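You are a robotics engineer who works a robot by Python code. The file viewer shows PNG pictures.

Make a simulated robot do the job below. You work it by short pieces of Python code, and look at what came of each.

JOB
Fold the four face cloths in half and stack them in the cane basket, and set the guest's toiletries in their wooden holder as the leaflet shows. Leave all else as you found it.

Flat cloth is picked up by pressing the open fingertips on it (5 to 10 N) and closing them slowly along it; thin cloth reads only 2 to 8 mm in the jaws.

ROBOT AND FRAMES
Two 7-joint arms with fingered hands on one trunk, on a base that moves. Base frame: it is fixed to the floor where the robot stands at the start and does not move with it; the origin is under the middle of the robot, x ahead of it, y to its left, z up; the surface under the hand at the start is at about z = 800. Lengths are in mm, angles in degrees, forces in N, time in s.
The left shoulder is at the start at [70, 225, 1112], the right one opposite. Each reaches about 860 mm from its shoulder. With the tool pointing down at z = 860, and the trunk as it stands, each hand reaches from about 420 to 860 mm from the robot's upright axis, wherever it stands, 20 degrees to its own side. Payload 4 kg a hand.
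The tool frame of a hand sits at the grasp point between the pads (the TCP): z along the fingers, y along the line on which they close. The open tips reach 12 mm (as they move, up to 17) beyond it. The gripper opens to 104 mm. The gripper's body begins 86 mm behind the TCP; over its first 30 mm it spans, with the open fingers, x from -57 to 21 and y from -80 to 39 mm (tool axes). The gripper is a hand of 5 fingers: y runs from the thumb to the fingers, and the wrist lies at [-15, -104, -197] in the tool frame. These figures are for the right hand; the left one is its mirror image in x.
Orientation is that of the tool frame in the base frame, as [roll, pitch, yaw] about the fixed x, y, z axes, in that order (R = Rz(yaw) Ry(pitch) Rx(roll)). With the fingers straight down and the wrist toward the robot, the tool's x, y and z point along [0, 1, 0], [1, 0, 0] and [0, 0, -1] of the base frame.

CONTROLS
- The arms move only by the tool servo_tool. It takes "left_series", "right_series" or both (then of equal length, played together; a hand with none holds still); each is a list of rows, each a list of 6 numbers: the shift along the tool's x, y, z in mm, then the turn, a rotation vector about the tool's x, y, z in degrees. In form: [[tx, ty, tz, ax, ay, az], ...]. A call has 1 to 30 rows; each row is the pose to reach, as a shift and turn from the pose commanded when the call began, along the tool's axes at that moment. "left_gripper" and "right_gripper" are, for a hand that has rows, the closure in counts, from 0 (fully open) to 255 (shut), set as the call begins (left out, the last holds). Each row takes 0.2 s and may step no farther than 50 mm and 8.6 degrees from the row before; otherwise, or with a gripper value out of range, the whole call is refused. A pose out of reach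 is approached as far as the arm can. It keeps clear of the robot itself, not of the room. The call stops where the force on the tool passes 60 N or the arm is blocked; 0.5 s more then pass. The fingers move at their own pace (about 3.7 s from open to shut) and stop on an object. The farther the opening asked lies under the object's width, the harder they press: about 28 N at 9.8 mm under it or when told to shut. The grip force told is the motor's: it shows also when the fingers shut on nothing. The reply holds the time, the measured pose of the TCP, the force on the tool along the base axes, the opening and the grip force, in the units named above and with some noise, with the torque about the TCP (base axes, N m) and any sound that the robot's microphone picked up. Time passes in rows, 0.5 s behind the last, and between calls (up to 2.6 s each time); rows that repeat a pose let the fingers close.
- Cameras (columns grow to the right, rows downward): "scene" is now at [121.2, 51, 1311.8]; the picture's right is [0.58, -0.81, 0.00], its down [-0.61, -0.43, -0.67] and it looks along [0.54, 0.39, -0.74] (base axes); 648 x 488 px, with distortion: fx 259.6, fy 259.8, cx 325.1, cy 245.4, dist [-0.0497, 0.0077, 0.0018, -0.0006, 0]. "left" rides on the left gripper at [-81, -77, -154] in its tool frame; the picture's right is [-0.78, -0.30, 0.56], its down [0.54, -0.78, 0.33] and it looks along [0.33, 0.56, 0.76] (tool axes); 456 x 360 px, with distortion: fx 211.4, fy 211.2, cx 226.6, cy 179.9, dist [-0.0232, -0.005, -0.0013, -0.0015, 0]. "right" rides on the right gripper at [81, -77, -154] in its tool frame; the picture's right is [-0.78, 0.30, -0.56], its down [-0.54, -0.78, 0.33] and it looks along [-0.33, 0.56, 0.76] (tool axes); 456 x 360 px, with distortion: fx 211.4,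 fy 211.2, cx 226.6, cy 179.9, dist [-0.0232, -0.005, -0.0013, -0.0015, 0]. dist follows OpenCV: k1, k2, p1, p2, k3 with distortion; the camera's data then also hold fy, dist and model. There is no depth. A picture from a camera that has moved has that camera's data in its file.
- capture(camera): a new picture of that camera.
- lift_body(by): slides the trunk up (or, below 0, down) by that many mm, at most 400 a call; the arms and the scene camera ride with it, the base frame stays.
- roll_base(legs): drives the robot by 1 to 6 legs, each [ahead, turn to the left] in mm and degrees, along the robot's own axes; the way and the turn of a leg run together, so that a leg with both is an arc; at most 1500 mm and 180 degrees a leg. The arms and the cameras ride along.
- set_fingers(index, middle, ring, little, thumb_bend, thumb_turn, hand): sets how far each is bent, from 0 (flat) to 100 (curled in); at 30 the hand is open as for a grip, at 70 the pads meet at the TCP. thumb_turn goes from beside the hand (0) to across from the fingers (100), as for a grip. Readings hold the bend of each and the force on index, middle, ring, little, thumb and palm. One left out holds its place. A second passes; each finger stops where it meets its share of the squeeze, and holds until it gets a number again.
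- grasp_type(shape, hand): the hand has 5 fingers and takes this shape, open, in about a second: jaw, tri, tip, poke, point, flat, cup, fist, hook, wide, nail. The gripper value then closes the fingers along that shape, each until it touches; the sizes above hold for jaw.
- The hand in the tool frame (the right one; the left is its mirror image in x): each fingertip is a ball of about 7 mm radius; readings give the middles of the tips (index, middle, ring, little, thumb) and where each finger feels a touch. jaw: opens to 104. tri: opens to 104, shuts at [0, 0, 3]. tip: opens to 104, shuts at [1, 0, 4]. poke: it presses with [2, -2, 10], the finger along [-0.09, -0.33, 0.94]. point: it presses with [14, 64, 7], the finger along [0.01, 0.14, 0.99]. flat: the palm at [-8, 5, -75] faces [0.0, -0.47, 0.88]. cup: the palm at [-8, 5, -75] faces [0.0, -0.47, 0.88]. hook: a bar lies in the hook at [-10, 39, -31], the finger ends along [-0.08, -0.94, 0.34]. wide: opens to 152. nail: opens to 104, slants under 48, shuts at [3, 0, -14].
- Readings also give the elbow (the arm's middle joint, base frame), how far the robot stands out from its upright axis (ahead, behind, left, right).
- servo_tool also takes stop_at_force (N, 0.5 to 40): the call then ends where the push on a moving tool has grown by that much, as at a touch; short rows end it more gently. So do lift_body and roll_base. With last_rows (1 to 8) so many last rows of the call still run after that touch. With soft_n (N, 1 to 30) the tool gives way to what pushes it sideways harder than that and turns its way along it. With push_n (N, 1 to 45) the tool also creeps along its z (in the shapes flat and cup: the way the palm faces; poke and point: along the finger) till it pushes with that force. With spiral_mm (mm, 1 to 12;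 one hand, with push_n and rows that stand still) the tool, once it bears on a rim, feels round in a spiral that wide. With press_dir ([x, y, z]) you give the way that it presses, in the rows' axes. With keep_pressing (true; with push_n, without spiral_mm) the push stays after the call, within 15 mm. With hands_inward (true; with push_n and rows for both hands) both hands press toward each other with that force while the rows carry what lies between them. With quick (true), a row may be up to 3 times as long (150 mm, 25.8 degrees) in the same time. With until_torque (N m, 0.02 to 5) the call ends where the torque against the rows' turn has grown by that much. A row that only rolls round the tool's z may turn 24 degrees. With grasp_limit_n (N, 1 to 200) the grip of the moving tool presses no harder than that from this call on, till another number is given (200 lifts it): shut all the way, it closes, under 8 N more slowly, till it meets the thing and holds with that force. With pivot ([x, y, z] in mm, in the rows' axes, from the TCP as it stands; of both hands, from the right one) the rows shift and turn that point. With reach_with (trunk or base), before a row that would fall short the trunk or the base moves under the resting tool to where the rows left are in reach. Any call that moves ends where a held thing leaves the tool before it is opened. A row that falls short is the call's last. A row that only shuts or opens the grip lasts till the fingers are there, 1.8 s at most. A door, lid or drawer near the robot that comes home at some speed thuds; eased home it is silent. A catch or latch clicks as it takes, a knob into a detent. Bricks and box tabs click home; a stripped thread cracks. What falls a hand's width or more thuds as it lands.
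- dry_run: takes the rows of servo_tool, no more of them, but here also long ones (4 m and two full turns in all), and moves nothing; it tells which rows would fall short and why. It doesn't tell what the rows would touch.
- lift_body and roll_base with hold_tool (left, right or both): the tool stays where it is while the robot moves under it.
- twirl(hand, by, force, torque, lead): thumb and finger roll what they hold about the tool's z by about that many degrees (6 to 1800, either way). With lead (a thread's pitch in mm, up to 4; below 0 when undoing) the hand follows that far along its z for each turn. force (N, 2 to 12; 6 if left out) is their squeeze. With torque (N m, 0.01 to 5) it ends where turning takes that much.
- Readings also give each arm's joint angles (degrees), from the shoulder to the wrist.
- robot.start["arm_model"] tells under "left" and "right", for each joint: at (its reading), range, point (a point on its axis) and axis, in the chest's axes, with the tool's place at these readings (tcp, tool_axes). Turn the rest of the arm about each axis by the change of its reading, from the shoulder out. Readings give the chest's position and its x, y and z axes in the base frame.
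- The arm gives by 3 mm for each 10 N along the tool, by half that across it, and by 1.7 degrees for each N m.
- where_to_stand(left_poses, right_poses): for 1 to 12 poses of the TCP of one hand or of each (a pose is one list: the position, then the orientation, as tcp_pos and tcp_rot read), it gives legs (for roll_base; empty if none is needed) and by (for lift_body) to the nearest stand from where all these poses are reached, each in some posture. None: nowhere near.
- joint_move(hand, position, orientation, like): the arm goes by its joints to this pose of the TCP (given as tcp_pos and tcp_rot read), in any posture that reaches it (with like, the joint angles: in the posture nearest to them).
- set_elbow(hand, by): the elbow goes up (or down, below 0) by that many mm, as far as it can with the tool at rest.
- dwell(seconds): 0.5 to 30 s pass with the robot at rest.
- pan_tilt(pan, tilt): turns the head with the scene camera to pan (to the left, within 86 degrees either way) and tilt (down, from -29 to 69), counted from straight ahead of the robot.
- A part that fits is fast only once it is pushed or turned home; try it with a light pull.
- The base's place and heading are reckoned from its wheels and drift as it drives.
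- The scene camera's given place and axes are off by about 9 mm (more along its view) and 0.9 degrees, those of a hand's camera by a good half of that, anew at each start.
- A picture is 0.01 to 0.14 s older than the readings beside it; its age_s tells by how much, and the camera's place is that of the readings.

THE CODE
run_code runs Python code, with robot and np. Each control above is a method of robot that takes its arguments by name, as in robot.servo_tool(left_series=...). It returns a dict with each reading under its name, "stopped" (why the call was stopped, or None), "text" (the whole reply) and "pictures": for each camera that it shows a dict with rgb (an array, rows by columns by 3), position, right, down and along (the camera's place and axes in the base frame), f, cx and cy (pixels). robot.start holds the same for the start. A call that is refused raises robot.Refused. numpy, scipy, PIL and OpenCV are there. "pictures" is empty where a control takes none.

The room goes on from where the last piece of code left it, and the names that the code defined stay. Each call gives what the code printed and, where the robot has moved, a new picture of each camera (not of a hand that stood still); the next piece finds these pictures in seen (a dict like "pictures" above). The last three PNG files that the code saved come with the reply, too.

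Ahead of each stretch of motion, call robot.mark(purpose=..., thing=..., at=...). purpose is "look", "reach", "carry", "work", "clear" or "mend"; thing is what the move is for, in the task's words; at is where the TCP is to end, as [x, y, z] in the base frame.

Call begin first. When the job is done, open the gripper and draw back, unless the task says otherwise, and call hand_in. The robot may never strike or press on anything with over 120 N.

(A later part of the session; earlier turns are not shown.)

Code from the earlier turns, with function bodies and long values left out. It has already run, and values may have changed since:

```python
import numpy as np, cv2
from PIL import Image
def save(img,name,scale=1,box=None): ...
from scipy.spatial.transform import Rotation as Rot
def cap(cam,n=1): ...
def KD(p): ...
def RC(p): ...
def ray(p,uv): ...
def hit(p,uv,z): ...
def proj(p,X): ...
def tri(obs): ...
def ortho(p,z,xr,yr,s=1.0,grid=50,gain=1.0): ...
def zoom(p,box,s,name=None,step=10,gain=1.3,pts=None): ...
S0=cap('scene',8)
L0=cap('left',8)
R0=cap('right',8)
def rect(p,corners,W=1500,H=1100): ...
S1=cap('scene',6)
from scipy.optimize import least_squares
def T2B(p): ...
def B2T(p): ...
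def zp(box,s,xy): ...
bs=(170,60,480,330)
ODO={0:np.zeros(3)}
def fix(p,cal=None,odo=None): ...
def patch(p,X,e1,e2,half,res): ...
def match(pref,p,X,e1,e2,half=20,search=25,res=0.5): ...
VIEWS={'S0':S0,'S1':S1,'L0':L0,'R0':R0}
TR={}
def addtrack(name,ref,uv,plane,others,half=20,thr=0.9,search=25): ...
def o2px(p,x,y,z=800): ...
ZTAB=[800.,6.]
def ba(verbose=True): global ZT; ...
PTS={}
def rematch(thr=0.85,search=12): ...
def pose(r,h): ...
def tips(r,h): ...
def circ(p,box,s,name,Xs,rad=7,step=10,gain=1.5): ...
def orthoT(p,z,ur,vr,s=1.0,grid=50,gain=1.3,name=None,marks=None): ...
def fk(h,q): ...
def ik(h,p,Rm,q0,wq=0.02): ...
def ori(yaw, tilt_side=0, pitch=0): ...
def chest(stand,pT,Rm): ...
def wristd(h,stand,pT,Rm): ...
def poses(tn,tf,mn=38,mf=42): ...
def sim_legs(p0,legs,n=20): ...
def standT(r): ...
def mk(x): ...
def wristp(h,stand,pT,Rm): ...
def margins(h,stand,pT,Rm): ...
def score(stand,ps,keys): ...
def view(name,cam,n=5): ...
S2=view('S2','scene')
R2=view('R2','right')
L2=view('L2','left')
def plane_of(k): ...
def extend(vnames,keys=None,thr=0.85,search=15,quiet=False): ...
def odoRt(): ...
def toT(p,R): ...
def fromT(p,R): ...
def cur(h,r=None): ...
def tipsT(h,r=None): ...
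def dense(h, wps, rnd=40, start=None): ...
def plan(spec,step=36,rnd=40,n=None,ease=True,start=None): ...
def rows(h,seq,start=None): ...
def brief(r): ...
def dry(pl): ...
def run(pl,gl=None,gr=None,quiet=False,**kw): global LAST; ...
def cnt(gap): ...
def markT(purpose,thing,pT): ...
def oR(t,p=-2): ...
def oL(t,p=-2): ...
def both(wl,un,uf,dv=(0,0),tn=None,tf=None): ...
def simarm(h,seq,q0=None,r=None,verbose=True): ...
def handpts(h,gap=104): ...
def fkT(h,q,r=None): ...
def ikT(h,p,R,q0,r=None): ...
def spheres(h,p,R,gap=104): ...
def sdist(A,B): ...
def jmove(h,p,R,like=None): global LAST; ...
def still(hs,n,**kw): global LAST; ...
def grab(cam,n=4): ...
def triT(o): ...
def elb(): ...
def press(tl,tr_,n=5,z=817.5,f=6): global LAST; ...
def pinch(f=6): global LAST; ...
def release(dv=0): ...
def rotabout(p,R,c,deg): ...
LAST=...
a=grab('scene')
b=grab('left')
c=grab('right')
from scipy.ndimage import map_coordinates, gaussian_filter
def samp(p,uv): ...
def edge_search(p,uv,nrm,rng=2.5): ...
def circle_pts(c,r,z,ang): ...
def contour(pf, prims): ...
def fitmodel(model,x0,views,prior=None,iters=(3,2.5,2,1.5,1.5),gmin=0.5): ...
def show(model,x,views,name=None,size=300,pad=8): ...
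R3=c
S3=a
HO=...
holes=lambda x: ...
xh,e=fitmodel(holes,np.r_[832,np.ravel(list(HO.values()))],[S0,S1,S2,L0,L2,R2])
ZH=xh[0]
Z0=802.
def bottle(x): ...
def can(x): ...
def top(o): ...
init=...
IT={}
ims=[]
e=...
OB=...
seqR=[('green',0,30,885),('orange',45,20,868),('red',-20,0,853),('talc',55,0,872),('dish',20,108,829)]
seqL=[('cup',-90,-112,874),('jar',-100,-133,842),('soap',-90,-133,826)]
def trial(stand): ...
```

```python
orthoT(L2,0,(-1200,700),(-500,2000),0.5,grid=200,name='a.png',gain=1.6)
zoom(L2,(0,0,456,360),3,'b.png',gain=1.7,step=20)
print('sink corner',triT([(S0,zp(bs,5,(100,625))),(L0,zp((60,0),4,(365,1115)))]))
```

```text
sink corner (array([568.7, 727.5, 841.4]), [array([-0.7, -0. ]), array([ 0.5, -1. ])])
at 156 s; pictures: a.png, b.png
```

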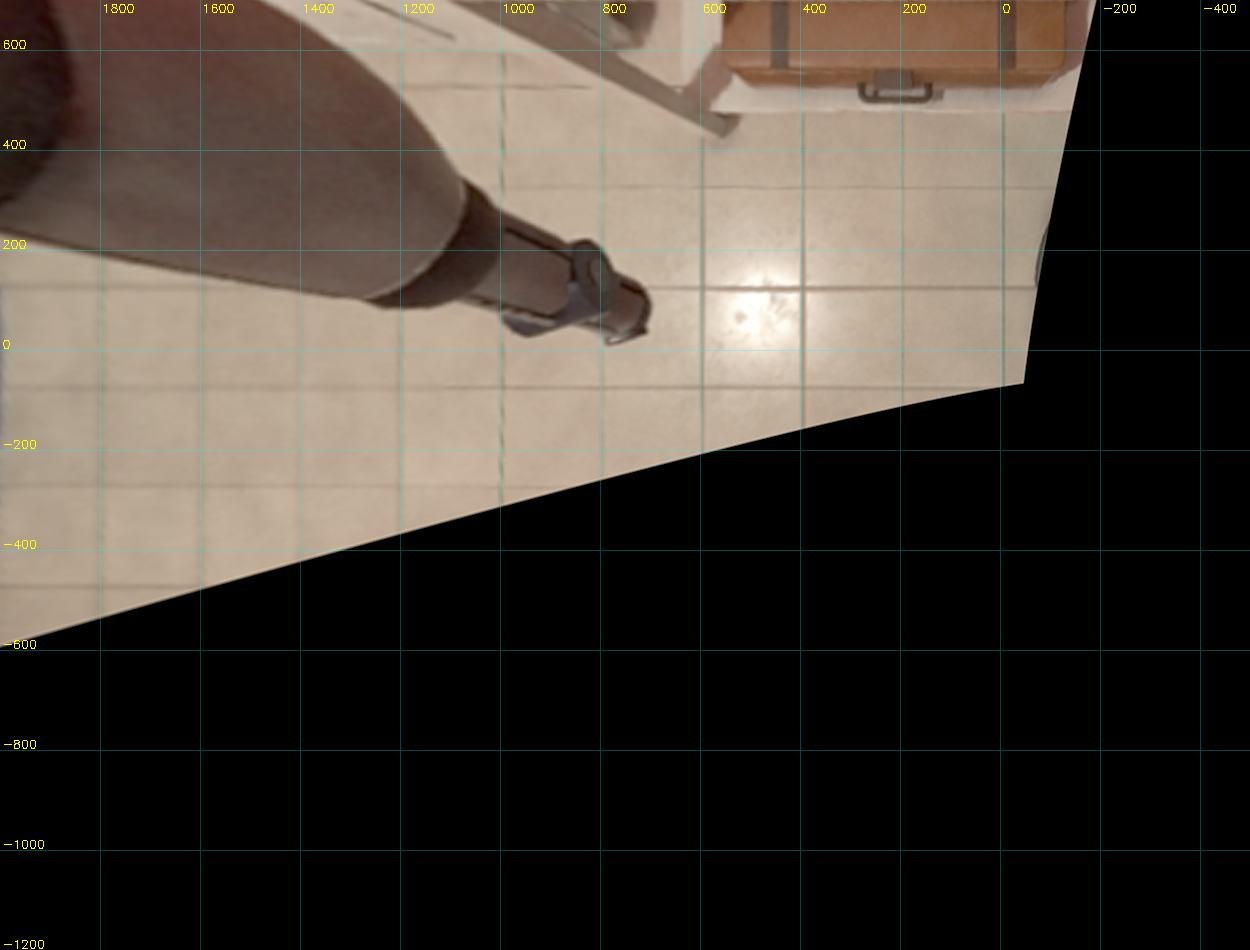

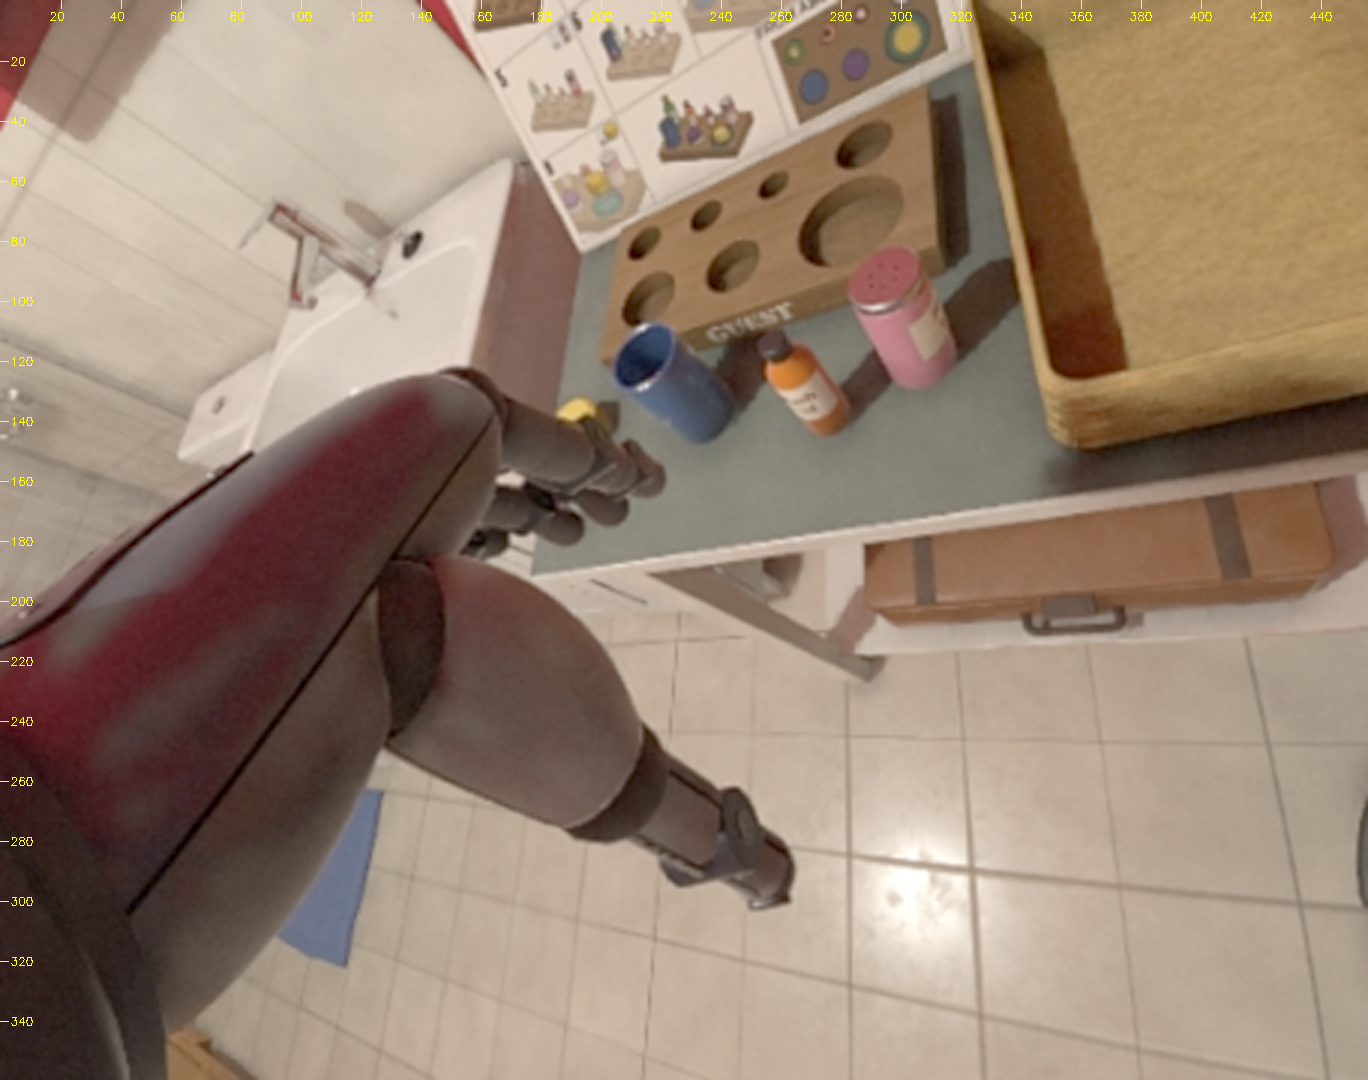

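```python
goal=np.array([122,235,12.]); base=standT(LAST)
def asif(p,R,st_new,st_now):
    pc,Rc=chest((*st_new,0),p,R); Rz=Rot.from_euler('z',st_now[2],degrees=True).as_matrix()
    return Rz@pc+[st_now[0],st_now[1],0],Rz@Rc
gr_=asif([720,50,1000],ori(0),goal,base); gl_=asif([545,715,975],ori(-95),goal,base)
markT("reach","green bottle",gr_[0])
pl=plan({'left':[gl_],'right':[gr_]},step=42)
dry(pl)
r=run(pl,gl=cnt(80),gr=cnt(56)); elb()
S4=grab('scene')
robot.mark(purpose="look",thing="room for the drive",at=np.round(fromT(gr_[0],np.eye(3))[0]).tolist())
LAST=robot.pan_tilt(pan=86,tilt=25)
```

```text
dry 13 every row is in reach
left fingertips at the last pose, as now bent (base frame): [[389.0, 288.0, 972.0], [405.0, 294.0, 972.0], [420.0, 298.0, 976.0], [436.0, 302.0, 988.0], [375.0, 348.0, 973.0]]
right fingertips at the last pose, as now bent (base frame): [[838.0, -201.0, 996.0], [845.0, -217.0, 995.0], [852.0, -232.0, 999.0], [861.0, -245.0, 1011.0], [785.0, -231.0, 996.0]]
t=159.0 stopped=None
 left: T[433.9 249.6 975. ] z[ 0. -0. -1.] y[ 0.16 -0.99  0.  ] F[-0.5, 0.5, 0.1] gap 80.3 grip 0.0 ff[0.0, 0.0, 0.1, 0.0, 0.0, 0.0] q[  83   59  -67   68  118 -107  -89]
 right: T[ 765.9 -352.8  999. ] z[-0. -0. -1.] y[ 0.97  0.24 -0.  ] F[-0.4, 0.0, -0.2] gap 53.4 grip 0.1 ff[0.0, 0.1, 0.0, 0.0, 0.1, 0.0] q[ 88  64 -73 113  64 -86  58] chest z 1114.5 ["left joints allow a turn about the tool's z of: [80.0, -260.0]", "right joints allow a turn about the tool's z of: [140.0, -200.0]"]
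elbows [array([ 152.,  242., 1099.]), array([ 573., -677., 1115.])]
at 161 s; pictures: scene, right, left
```

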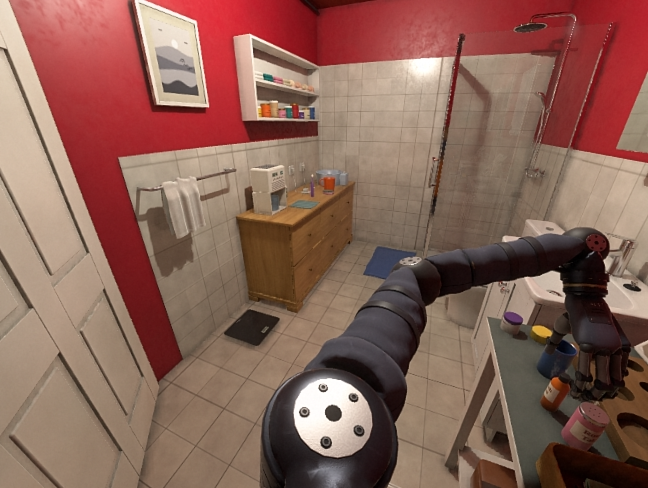

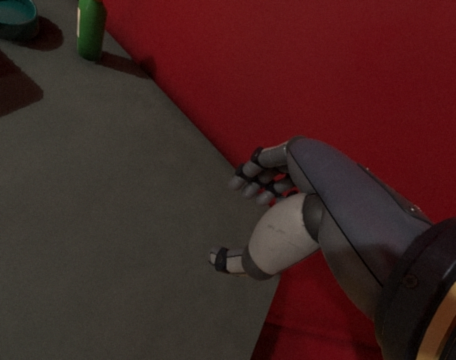

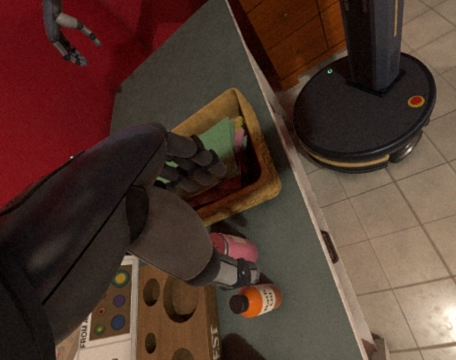

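```python
S5=grab('scene')
print(B2T(hit(fix(S5),[[159,383],[150,425],[139,470],[182,360],[225,333]],0)).round())
orthoT(S5,0,(-1500,700),(-500,2000),0.55,grid=200,name='a.png',gain=1.4)
p0=standT(LAST)
def mk(x): return [[0,x[0]],[x[1],0],[0,goal[2]-p0[2]-x[0]]]
s=least_squares(lambda x:sim_legs(p0,mk(x))[-1,:2]-goal[:2],[65,550]); legs=np.round(mk(s.x),1).tolist(); print(legs)
SP=np.r_[spheres('left',*cur('left'),80),spheres('right',*cur('right'),56),[np.r_[toT(np.array(LAST[h+'_elbow']),np.eye(3))[0],65] for h in('left','right')]]
allp=[]
for u,v,h in sim_legs(p0,legs):
    Rz=Rot.from_euler('z',h-p0[2],degrees=True).as_matrix(); allp.append(np.c_[(SP[:,:3]-[p0[0],p0[1],0])@Rz.T+[u,v,0],SP[:,3]])
allp=np.concatenate(allp); i=(allp[:,0]-allp[:,3]).argmin(); print('rearmost',allp[i].round(),'foremost',allp[(allp[:,0]+allp[:,3]).argmax()].round(),'leftmost',allp[(allp[:,1]+allp[:,3]).argmax()].round(),'lowest',(allp[:,2]-allp[:,3]).min())
```

```text
[[-1137.   366.     0.]
 [ -964.   177.     0.]
 [ -831.    21.     0.]
 [-1147.   544.     0.]
 [-1054.   845.     0.]]
[[0.0, 65.9], [554.2, 0.0], [0.0, -80.0]]
rearmost [-386.  474. 1099.   65.] foremost [ 817. -308. 1032.   11.] leftmost [ 141.  968. 1172.   52.] lowest 961.0895325990645
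at 161 s; pictures: a.png
```

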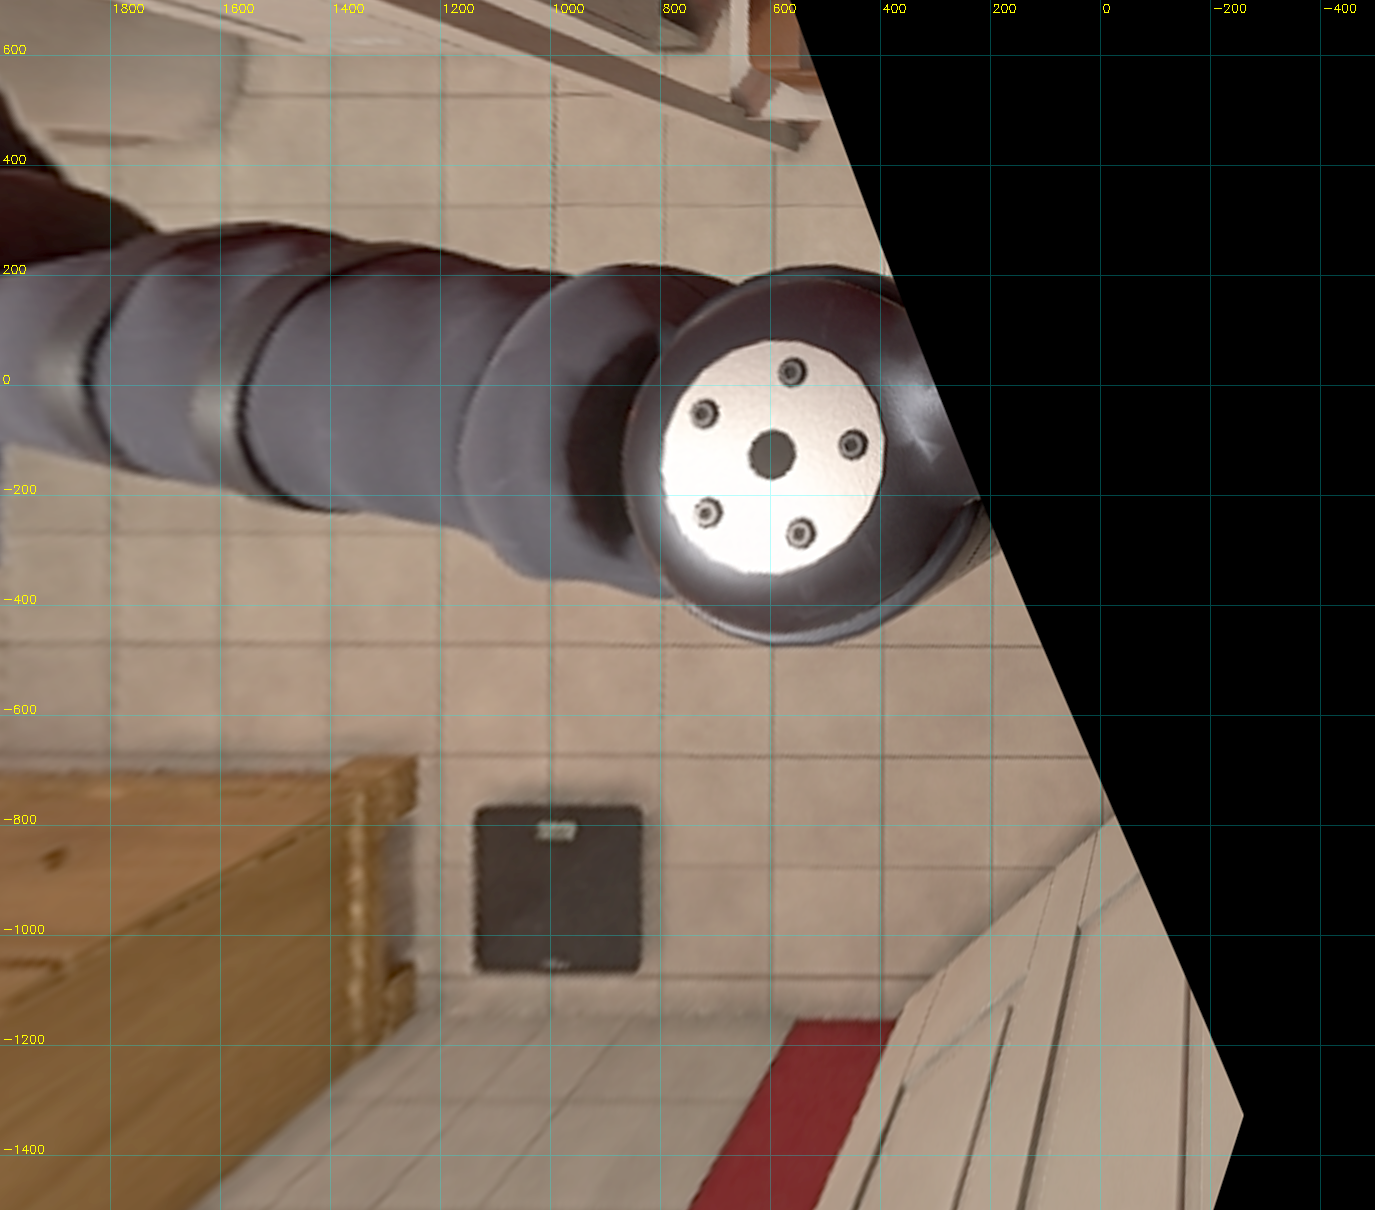

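```python
def mk(x): return [[10,x[0]],[x[1],0],[30,goal[2]-p0[2]-x[0]]]
s=least_squares(lambda x:sim_legs(p0,mk(x))[-1,:2]-goal[:2],[65,550]); legs=np.round(mk(s.x),1).tolist(); print(legs,sim_legs(p0,legs).max(0))
markT("reach","green bottle",[720,50,1000])
LAST=robot.roll_base(legs=legs); brief(LAST); print(standT(LAST))
LAST=robot.pan_tilt(pan=0,tilt=44)
STAND=2; ODO[2]=ODO[1].copy()
S6=view('S6','scene');R6=view('R6','right');L6=view('L6','left')
```

```text
[[10.0, 68.3], [525.3, 0.0], [30.0, -82.4]] [145.89032571 235.02684037  94.4       ]
t=170.8 stopped=None
 left: T[543.7 718.  975.7] z[ 0. -0. -1.] y[-0.09 -1.    0.  ] F[-0.7, 0.6, 0.2] gap 80.3 grip 0.1 ff[0.0, 0.0, 0.0, 0.1, 0.1, 0.1] q[  83   59  -66   68  118 -107  -88]
 right: T[720.2  54.2 999.4] z[-0. -0. -1.] y[ 1.    0.01 -0.  ] F[-0.2, 0.4, 0.8] gap 53.4 grip 0.1 ff[0.0, 0.0, 0.1, 0.0, 0.0, 0.0] q[ 88  64 -72 113  64 -86  58] chest z 1114.5 []
[122.12780271 237.5596763   12.3       ]
at 173 s; pictures: scene, right, left
```

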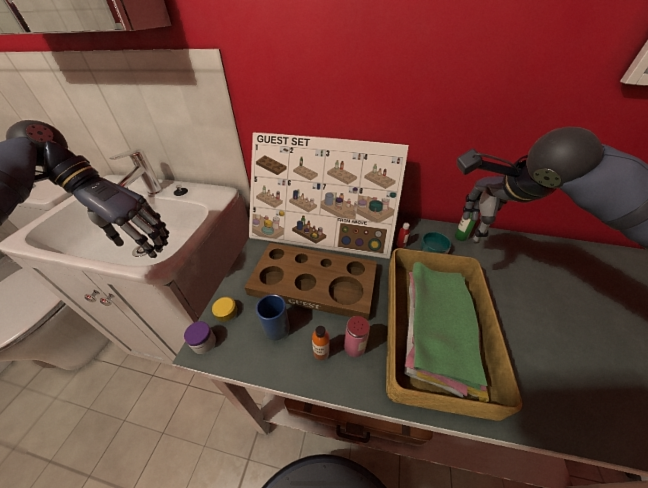

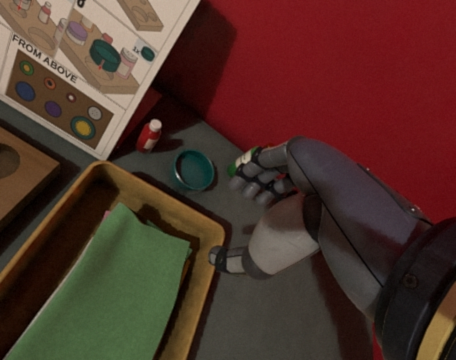

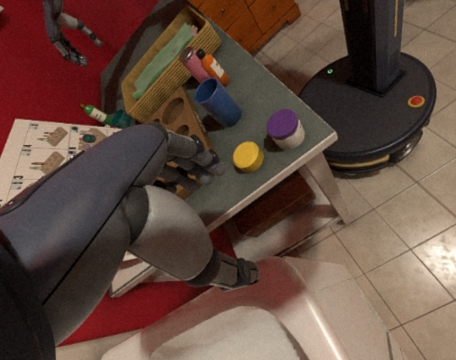

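```python
ZTAB[:]=[802.,1.5]
keys=[k for k in TR if k[0] in 'hl' or k=='tc']
extend(['S6','R6'],keys=keys,thr=0.88,search=25)
R3['stand']=3; ODO[3]=ODO[1].copy(); VIEWS['R3']=R3; S3['stand']=3; VIEWS['S3']=S3
extend(['R3','S3'],keys=keys,thr=0.93,search=12)
TR['tc']['L6']=np.array([335.3,136.3]); TR['tc']['S6']=np.array([172.8,361.3])
ba()
i1=zoom(L6,(180,0,360,200),5,None); i2=zoom(S6,(150,220,330,420),5,None); Image.fromarray(np.hstack([i1,i2])).save('a.png')
print(proj(fix(L6),PTS['tc']),proj(fix(S6),PTS['tc']))
```

```text
h1  S6:0.97[3. 2.]
h2  S6:0.99[3. 1.]
h3  S6:0.98[3. 1.]
h4  S6:0.95[4. 1.]
h5  S6:0.99[2. 1.]
h6  S6:0.98[2. 1.]
ly  S6:0.98[4. 0.] R6:0.99[ 5. -0.]
lp  S6:0.98[3. 1.] R6:0.99[5. 1.]
lg  S6:1.00[3. 0.] R6:1.00[ 4. -0.]
lb  S6:0.99[4. 1.]
lf  S6:0.99[4. 1.]
l8  S6:1.00[4. 0.] R6:1.00[ 5. -0.]
l7  S6:1.00[4. 1.]
l4  S6:0.99[4. 0.]
l3  S6:0.99[4. 1.]
l2  S6:0.99[4. 1.]
l1  S6:1.00[5. 1.]
lG  S6:0.98[4. 1.]
lS  S6:0.99[4. 1.]
l6  S6:0.99[4. 1.]
h1  R3:0.99[3. 1.]
h2  R3:0.99[3. 1.]
h3  R3:1.00[3. 1.]
h4  R3:0.99[2. 1.] S3:0.99[0. 0.]
h5  R3:0.96[2. 2.]
h6  R3:0.98[2. 1.]
lf  R3:0.99[4. 1.] S3:1.00[ 0. -0.]
l7  S3:0.99[ 0. -0.]
l3  S3:1.00[-3. -1.]
l2  S3:1.00[ 0. -0.]
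l1  R3:1.00[ 5. -1.] S3:1.00[ 0. -0.]
lG  R3:0.96[ 6. -2.] S3:0.98[0. 0.]
lS  R3:0.98[ 5. -2.] S3:0.99[ 0. -0.]
l6  S3:1.00[ 0. -0.]
S0 rms 0.15 []
S1 rms 0.12 []
R0 rms 0.46 [('w4', array([-1.7, -0.7]))]
S2 rms 0.14 []
R2 rms 0.18 []
L0 rms 0.11 []
L6 rms 0.81 []
S6 rms 0.2 []
L2 rms 0.19 []
R3 rms 0.11 []
S3 rms 0.15 []
R6 rms 0.12 []
fixed S0 [ 0.3 -0.2]
fixed S0 [-0.9  0.1]
fixed S0 [ 0.5 -0.5]
fixed S0 [-0.2 -0.3]
fixed S1 [ 0.8 -0.6]
fixed S1 [ 0.2 -0.6]
fixed S1 [ 0.7 -1. ]
fixed L0 [0.5 0.1]
fixed L0 [ 1.5 -0.1]
fixed L0 [0.9 0.4]
fixed L0 [-1.3  0.8]
fixed R0 [-0.   1.6]
fixed R0 [-0.8  2.2]
fixed R0 [-0.4  1.3]
fixed R0 [ 0.2 -2.4]
{'scene': array([  6.22, -11.33,  -6.22,  -0.14,  -0.11,   0.08]), 'left': array([-1.77,  3.33, 13.04, -0.89,  0.47, -0.18]), 'right': array([-1.29,  3.97, -2.11,  0.51, -0.53, -0.02])} ZT 801.1 {0: array([0., 0., 0.]), 1: array([ 1.76,  0.14, -0.12]), 2: array([ 1.16, -0.61, -0.33]), 3: array([ 2.76,  0.25, -0.11])}
[334.28725246 135.75091514] [171.6210293 361.0173618]
at 173 s; pictures: a.png
```

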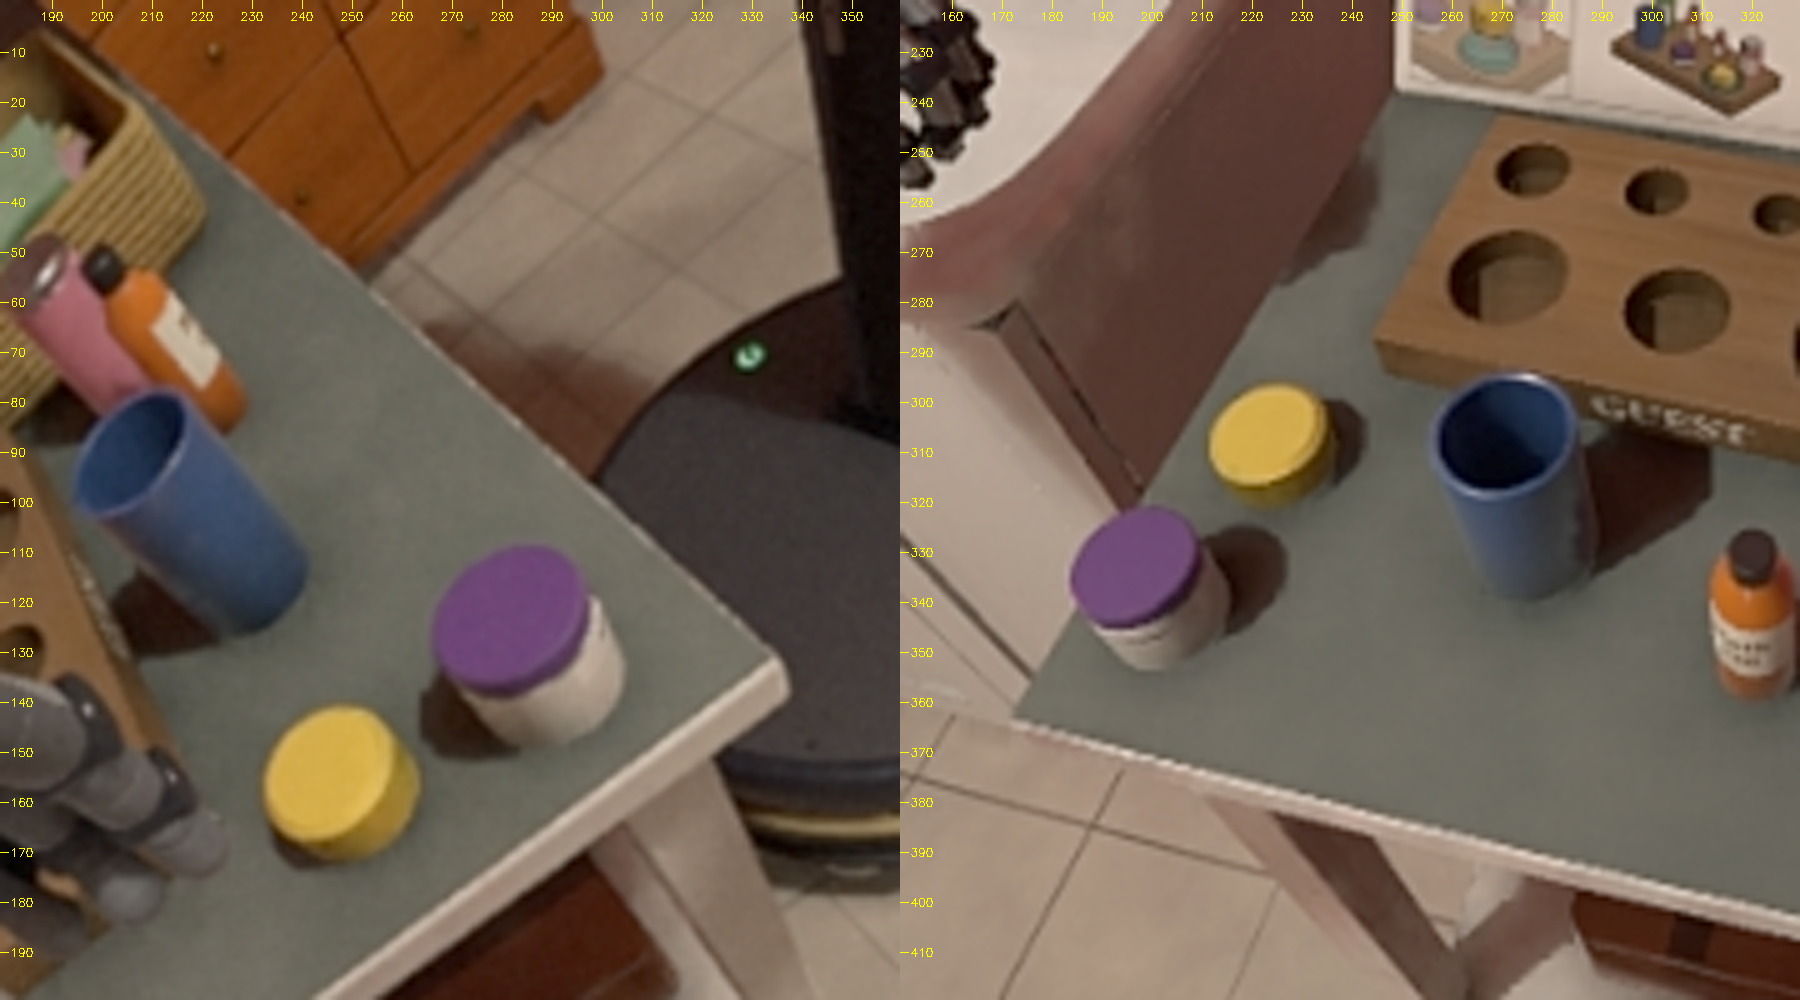

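```python
TR['tc'].pop('L6');TR['tc'].pop('S6')
ba(False)
def centre_obs(vn,c,r,z,parts=('all',)):
    v=VIEWS[vn]; m=lambda x:[('c',x[0],x[1],x[2],z,p) for p in parts]
    x,e=fitmodel(m,[c[0],c[1],r],[v],prior=[20,20,1.5],iters=(3,2.5,2,1.5))
    return proj(fix(v),T2B([x[0],x[1],z])),x,e
CIR={'cj':((455.4,567.6),26,848.5,['S0','S6','L6']),'cs':((534.3,555.6),24.5,828,['S0','S6','L6']),'cc':((521.8,427.3),25.3,890.4,['S0','S6','L6','L0','L2','S2']),
'ct':((515.7,252),21.5,888.6,['S0','S6','L0','L2','S1','S2']),'cd':((854,61),38,833,['R0','R2','R6','S6'])}
for k,(c_,r_,z_,vs) in CIR.items():
    TR[k]={}; PTS[k]=T2B([*c_,z_])
    for vn in vs:
        uv,x,e=centre_obs(vn,c_,r_,z_); TR[k][vn]=uv; print(k,vn,x.round(1),round(e,2))
for k in [k for k in TR if k[0]=='h']: TR.pop(k); PTS.pop(k,None)
vis={'green':['S0','S1','S2','L2','R3','S6'],'orange':['S0','S1','S2','L2','R2','R3','S6'],'red':['S0','S1','S2','L0','L2','R2','R3','S6'],'talc':['S0','S1','S2','L0','L2','R2','R3','S6'],
'cup':['S0','S2','L0','L2','R3','S6'],'jar':['S0','S1','S2','L0','L2','R2','R3','S6'],'dish':['S0','S1','S2','L0','R2','R3','S6']}
for k,vs in vis.items():
    TR['h'+k]={vn:centre_obs(vn,HO[k][:2],HO[k][2],ZH)[0] for vn in vs}; PTS['h'+k]=T2B([*HO[k][:2],ZH])
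ba()
print({k:B2T(v).round(1).tolist() for k,v in PTS.items() if k[0] in 'hc'})
```

```text
cj S0 [455.1 568.1  25.2] 0.16
cj S6 [454.6 568.7  24.6] 0.15
cj L6 [455.  572.   24.8] 0.11
cs S0 [532.8 555.7  26. ] 0.19
cs S6 [533.  555.5  25.9] 0.13
cs L6 [533.3 559.   26. ] 0.13
cc S0 [520.7 427.8  24.9] 0.13
cc S6 [520.1 427.1  25.2] 0.07
cc L6 [519.5 428.4  24.8] 0.18
cc L0 [520.5 427.6  25.3] 0.08
cc L2 [521.5 427.6  24.8] 0.2
cc S2 [520.7 427.8  25.2] 0.17
ct S0 [514.1 251.6  22.5] 0.31
ct S6 [516.3 251.   20.5] 0.18
ct L0 [515.2 251.6  22. ] 0.08
ct L2 [516.  253.2  21.1] 0.14
ct S1 [515.1 252.3  21.8] 0.15
ct S2 [515.3 253.6  21.4] 0.2
cd R0 [851.5  61.2  38.2] 0.22
cd R2 [850.8  60.7  38.2] 0.21
cd R6 [852.   61.2  38.3] 0.23
cd S6 [849.1  62.2  38.6] 0.33
S0 rms 0.15 []
S1 rms 0.11 []
R0 rms 0.42 [('w4', array([-1.7, -0.6]))]
S2 rms 0.12 []
R2 rms 0.13 []
L0 rms 0.07 []
S6 rms 0.11 []
R6 rms 0.12 []
L2 rms 0.13 []
R3 rms 0.08 []
S3 rms 0.08 []
L6 rms 0.11 []
fixed S0 [ 0.3 -0.2]
fixed S0 [-0.9  0.1]
fixed S0 [ 0.3 -0.5]
fixed S0 [-0.4 -0.2]
fixed S1 [ 0.8 -0.6]
fixed S1 [ 0.2 -0.6]
fixed S1 [ 0.7 -1. ]
fixed L0 [-0.2  0.1]
fixed L0 [ 0.9 -0.2]
fixed L0 [0.3 0.2]
fixed L0 [-2.6 -0.4]
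fixed R0 [-0.1  1.5]
fixed R0 [-1.   2.1]
fixed R0 [-0.6  1.2]
fixed R0 [ 0.4 -3.2]
{'scene': array([  6.24, -11.15,  -6.47,  -0.13,  -0.09,   0.08]), 'left': array([-1.06,  3.75, 11.81, -0.82,  0.49, -0.18]), 'right': array([-1.56,  3.63, -3.14,  0.39, -0.46, -0.08])} ZT 803.2 {0: array([0., 0., 0.]), 1: array([ 1.12,  0.77, -0.13]), 2: array([-0.51,  0.94, -0.48]), 3: array([ 0.88,  1.21, -0.18])}
{'cj': [455.9, 570.8, 846.4], 'cs': [534.6, 557.7, 825.9], 'cc': [520.7, 428.0, 890.2], 'ct': [514.9, 252.3, 889.4], 'cd': [853.6, 61.2, 830.3], 'hgreen': [713.4, 491.7, 831.8], 'horange': [711.0, 421.8, 831.8], 'hred': [708.9, 354.7, 831.7], 'htalc': [706.4, 276.5, 831.7], 'hcup': [640.6, 479.1, 831.8], 'hjar': [637.8, 391.0, 831.7], 'hdish': [634.6, 290.9, 831.6]}
at 173 s; pictures: none, as the robot has not moved
```

```python
xh,e=fitmodel(holes,np.r_[832,np.ravel(list(HO.values()))],[S0,S2,L0,L2,R2,R3,S6]); ZH=xh[0]
for i,k in enumerate(HO): HO[k]=xh[1+3*i:4+3*i]
print(ZH,{k:v.round(1).tolist() for k,v in HO.items()})
markT("reach","green bottle",[922,-23,880])
pl=plan({'right':[([880,-10,975],ori(0)),([921,-23,945],None)]},step=38)
r=run(pl); print(tipsT('right').round(1))
c=grab('right',6); a=grab('scene',6)
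Z0=802.
def body(z1,z0=None):
    return lambda x:[('s',x[0],x[1],x[2],(Z0+6) if z0 is None else z0,z1),('c',x[0],x[1],x[2]-.7,Z0+.7,'near')]
m=body(885); x,e=fitmodel(m,[923,-25,18.3],[c,R0,S0,S2],prior=[20,20,3]); print(x.round(1),e)
x2,e=fitmodel(m,x,[c],prior=[20,20,.3]); print(x2.round(1),e)
show(m,x,[c,a],'a.png',size=600,pad=30)
```

```text
831.6774037932532 {'green': [713.4, 492.0, 19.2], 'orange': [711.0, 421.9, 16.3], 'red': [709.0, 354.7, 13.9], 'talc': [706.4, 276.5, 22.7], 'cup': [640.7, 479.1, 29.7], 'jar': [637.9, 391.0, 25.7], 'dish': [634.6, 290.8, 40.8]}
t=174.8 stopped=None
 left: T[546.4 715.6 975.6] z[ 0. -0. -1.] y[-0.09 -1.    0.  ] F[0.4, 0.9, -0.2] gap 80.3 grip 0.0 ff[0.1, 0.0, 0.1, 0.1, 0.1, 0.0] q[  83   59  -66   68  118 -107  -88]
 right: T[920.5 -23.2 944.9] z[-0. -0. -1.] y[ 1.  0. -0.] F[-0.3, -0.8, 0.6] gap 53.4 grip 0.0 ff[0.0, 0.0, 0.1, 0.0, 0.0, 0.1] q[ 85  45 -73  56  66 -65  23] chest z 1113.7 ["right joints allow a turn about the tool's z of: [70.0, -40.0]"]
[[954.1 -16.9 941.8]
 [955.6 -33.6 941.1]
 [955.4 -51.4 945. ]
 [957.9 -65.9 956.9]
 [884.5 -23.6 942.1]]
[923.8 -24.8  19. ] 0.15836169004691042
[924.  -25.1  19. ] 0.0369590441406837
at 175 s; pictures: scene, right, a.png
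```

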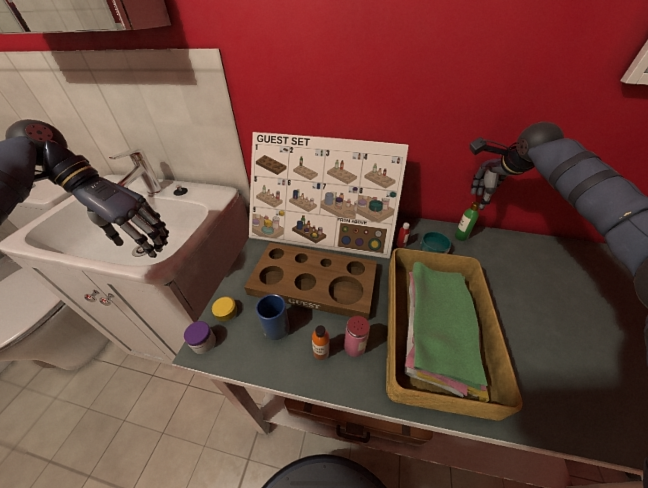

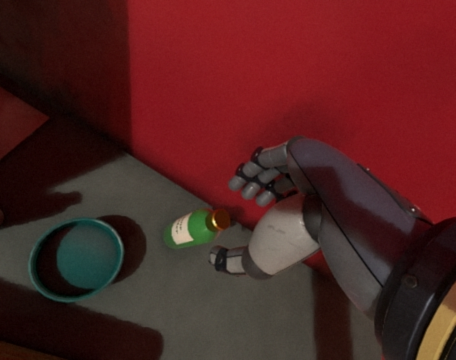

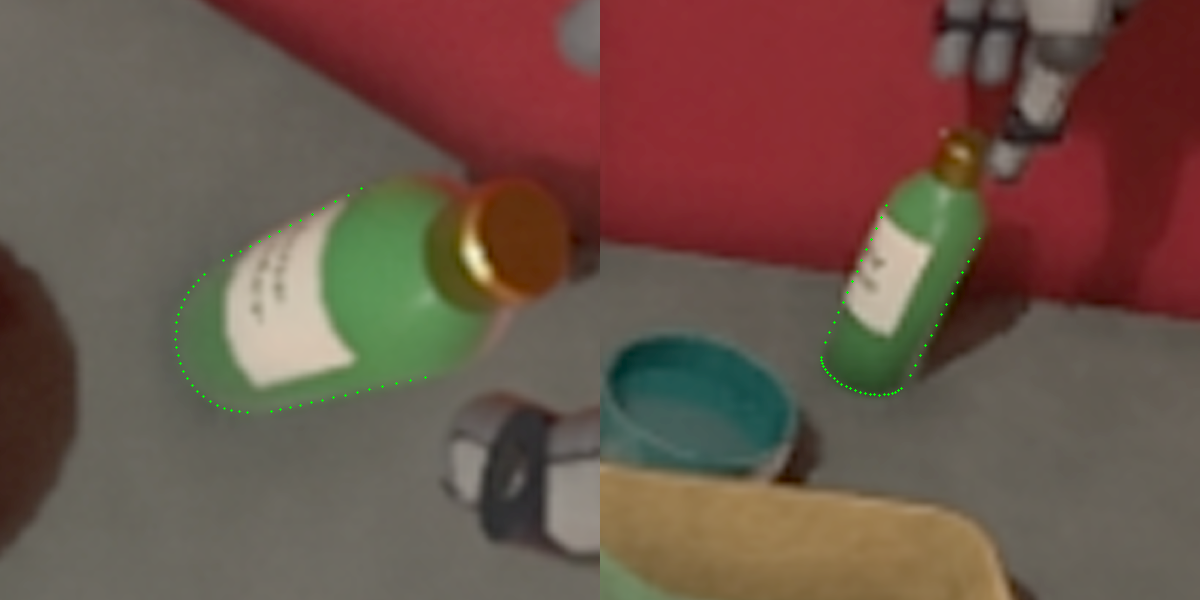

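```python
def close(h,lim=14,n=2):
    global LAST
    LAST=robot.servo_tool(**{h+'_series':[[0,0,0,0,0,0]]*n,h+'_gripper':255},grasp_limit_n=lim); brief(LAST); print(LAST[h+'_fingertips']); return LAST
r=run(plan({'right':[([923.3,-23,880],ori(0))]},n=4))
if not r['stopped']: close('right',14)
c=grab('right',6); a=grab('scene',6)
m=body(870); x,e=fitmodel(m,[924,-25,19],[c,a],prior=[20,20,.5]); print(x.round(1),e)
show(m,x,[c,a],'a.png',size=600,pad=40)
```

```text
t=176.5 stopped=None
 left: T[546.4 715.7 975.5] z[ 0. -0. -1.] y[-0.09 -1.    0.  ] F[0.5, 1.0, -0.4] gap 80.3 grip 0.2 ff[0.0, 0.0, 0.0, 0.0, 0.0, 0.0] q[  83   59  -66   68  118 -107  -88]
 right: T[923.1 -22.3 880.6] z[ 0.  0. -1.] y[1. 0. 0.] F[0.2, -1.4, 1.2] gap 53.4 grip 0.0 ff[0.0, 0.0, 0.0, 0.1, 0.1, 0.0] q[ 78  44 -73  55  63 -58  25] chest z 1113.7 ["right joints allow a turn about the tool's z of: [70.0, -40.0]"]
t=178.4 stopped=None
 left: T[546.3 715.7 975.6] z[ 0. -0. -1.] y[-0.09 -1.    0.  ] F[0.2, 1.2, -0.4] gap 80.3 grip 0.0 ff[0.0, 0.0, 0.0, 0.1, 0.0, 0.0] q[  83   59  -66   68  118 -107  -88]
 right: T[923.1 -22.2 880.8] z[ 0.  0. -1.] y[1. 0. 0.] F[-0.3, -1.0, 1.5] gap 29.6 grip 14.3 ff[6.8, 4.4, 0.0, 0.1, 11.5, 0.1] q[ 78  44 -73  55  63 -58  25] chest z 1113.7 ["right joints allow a turn about the tool's z of: [70.0, -40.0]"]
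[[6.8, 22.5, 4.1], [-10.6, 23.1, 3.2], [-27.8, 16.6, -0.8], [-42.4, 18.6, -11.1], [0.4, -22.8, 2.5]]
[923.3 -24.4  19. ] 0.12278264190936078
at 178 s; pictures: scene, right, a.png
```

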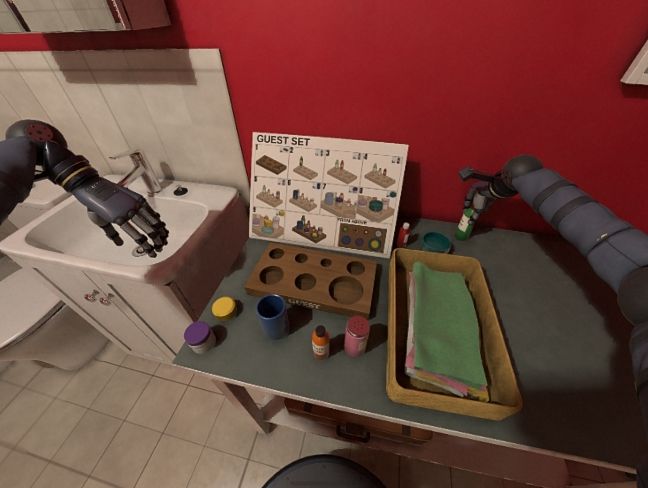

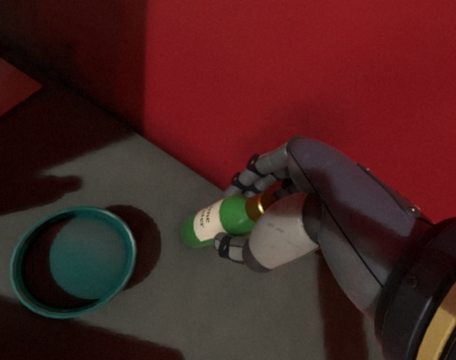

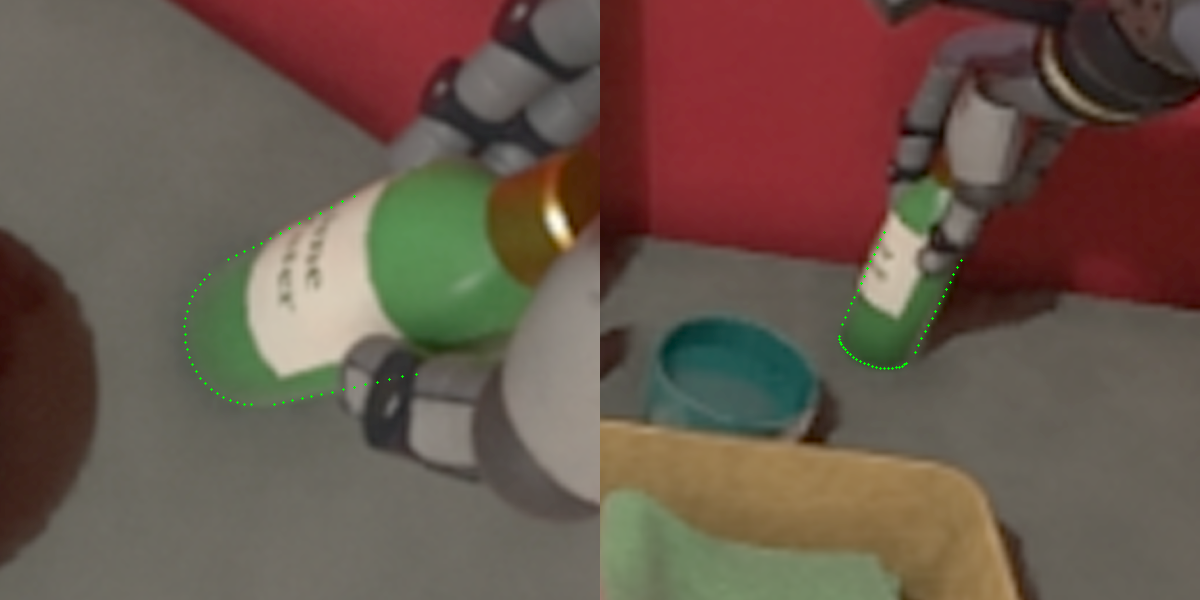

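```python
def inhand(h,c):
    p,R=cur(h); return R.T@(np.array([c[0],c[1],Z0])-p),R.T@np.array([0,0,1.])
def tcp_for(off,R,hole,zb): return np.array([hole[0],hole[1],zb])-R@off
OFF,AX=inhand('right',(923.4,-24.6)); print(OFF,AX)
Rp=ori(30); tg=tcp_for(OFF,Rp,HO['green'],ZH+12)
markT("carry","green bottle",tg-[0,0,35])
pl=plan({'right':[([918,-22,975],None),([730,130,990],ori(12)),([tg[0],tg[1]-30,985],Rp),(tg,None)]},step=36,rnd=55)
dry(pl)
r=run(pl)
def cyl_contour_prims(b,ax,r,l0,l1):
    return [('t',b,ax,r,l0,l1)]
_contour=contour
def contour(pf,prims):
    U=[];N=[]
    for pr in prims:
        if pr[0]!='t':
            u,n=_contour(pf,[pr]); U.append(u);N.append(n); continue
        _,b,ax,r,l0,l1=pr; ax=ax/np.linalg.norm(ax); d=B2T(pf['position'])-b; d=d-(d@ax)*ax; D=np.linalg.norm(d); e1=d/D; e2=np.cross(ax,e1); be=np.arccos(min(.999,r/D))
        an=np.linspace(-be,be,24)*0.9; cp=lambda a,rr:b+ax*0.7+rr*(np.cos(a)[:,None]*e1+np.sin(a)[:,None]*e2)
        q=proj(pf,T2B(cp(an,r-.7))); t=proj(pf,T2B(cp(an+.01,r-.7)))-q
        if l1>l0:
            X=np.concatenate([b+r*(np.cos(a)*e1+np.sin(a)*e2)+np.linspace(l0,l1,12)[:,None]*ax for a in(-be,be)])
            q2=proj(pf,T2B(X)); q=np.r_[q,q2]; t=np.r_[t,proj(pf,T2B(X+ax*.2))-q2]
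        t/=np.linalg.norm(t,axis=1,keepdims=True)+1e-12; U.append(q);N.append(np.c_[-t[:,1],t[:,0]])
    return np.concatenate(U),np.concatenate(N)
def check(h,r_obj,l1,keys,cams=None,name='a.png'):
    p,R=cur(h); b0=p+R@OFF; ax0=R@AX; L=abs(OFF[2]); res={}
    vs=[grab(cm,6) for cm in (cams or (h,'scene'))]
    mo=lambda x:[('t',b0+[x[0],x[1],0],ax0-np.array([x[0]-x[3],x[1]-x[4],0])/L,x[2],4,l1)]
    xo,e=fitmodel(mo,[0,0,r_obj,0,0],vs,prior=[4,4,.4,.5,.5],iters=(3,2.5,2,1.5)); print('object shift',xo.round(2),round(e,2),'bottom',(b0+[xo[0],xo[1],0]).round(1))
    mh=lambda x:[('c',HO[k][0]+x[0],HO[k][1]+x[1],HO[k][2],ZH,'all') for k in keys]
    for v in vs:
        x1,e=fitmodel(mh,[0,0],[v],prior=[5,5],iters=(2.5,2,1.5)); x2,e2=fitmodel(mo,[0,0,xo[2],0,0],[v],prior=[4,4,.1,.5,.5],iters=(3,2.5,2,1.5))
        print(' ',v['cam'],'holder shift',x1.round(2),round(e,2),'object',x2[:2].round(2),round(e2,2))
    xh_,e=fitmodel(mh,[0,0],vs,prior=[5,5],iters=(2.5,2,1.5))
    show(lambda x:mo(xo)+mh(xh_)[:1],None,vs,name,size=1500//max(2,len(vs)),pad=14)
    return b0+[xo[0],xo[1],0],xh_
bb,hs=check('right',18.5,50,['green','orange','red','cup','jar'])
print('error',(bb[:2]-HO['green'][:2]-hs).round(2))
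```

```text
[-2.35901906 -0.02059946 78.80040817] [ 0.          0.00349065 -0.99999391]
dry 23 every row is in reach
right fingertips at the last pose, as now bent (base frame): [[629.0, 630.0, 919.0], [641.0, 617.0, 919.0], [648.0, 600.0, 922.0], [659.0, 590.0, 934.0], [599.0, 596.0, 920.0]]
t=183.5 stopped=None
 left: T[546.5 716.  975.4] z[ 0. -0. -1.] y[-0.09 -1.    0.  ] F[0.3, 0.6, -0.4] gap 80.3 grip 0.1 ff[0.0, 0.0, 0.1, 0.0, 0.0, 0.1] q[  83   59  -66   68  118 -107  -88]
 right: T[713.3 494.3 922. ] z[-0. -0. -1.] y[ 0.87  0.5  -0.  ] F[0.0, -1.4, -0.8] gap 29.6 grip 14.6 ff[7.1, 4.4, 0.0, 0.0, 11.4, 0.0] q[ 86  -2 -82  66  54 -72  52] chest z 1114.4 ["right joints allow a turn about the tool's z of: [50.0, -70.0]"]
object shift [-0.8   0.05 18.85 -0.18  0.15] 0.19 bottom [713.6 492.2 843.2]
  right holder shift [ 0.85 -0.35] 0.5 object [-0.7  0.2] 0.13
  scene holder shift [-0.02  0.06] 0.12 object [-1.99 -1.29] 0.23
error [-0.34  0.4 ]
at 183 s; pictures: scene, right, a.png
```

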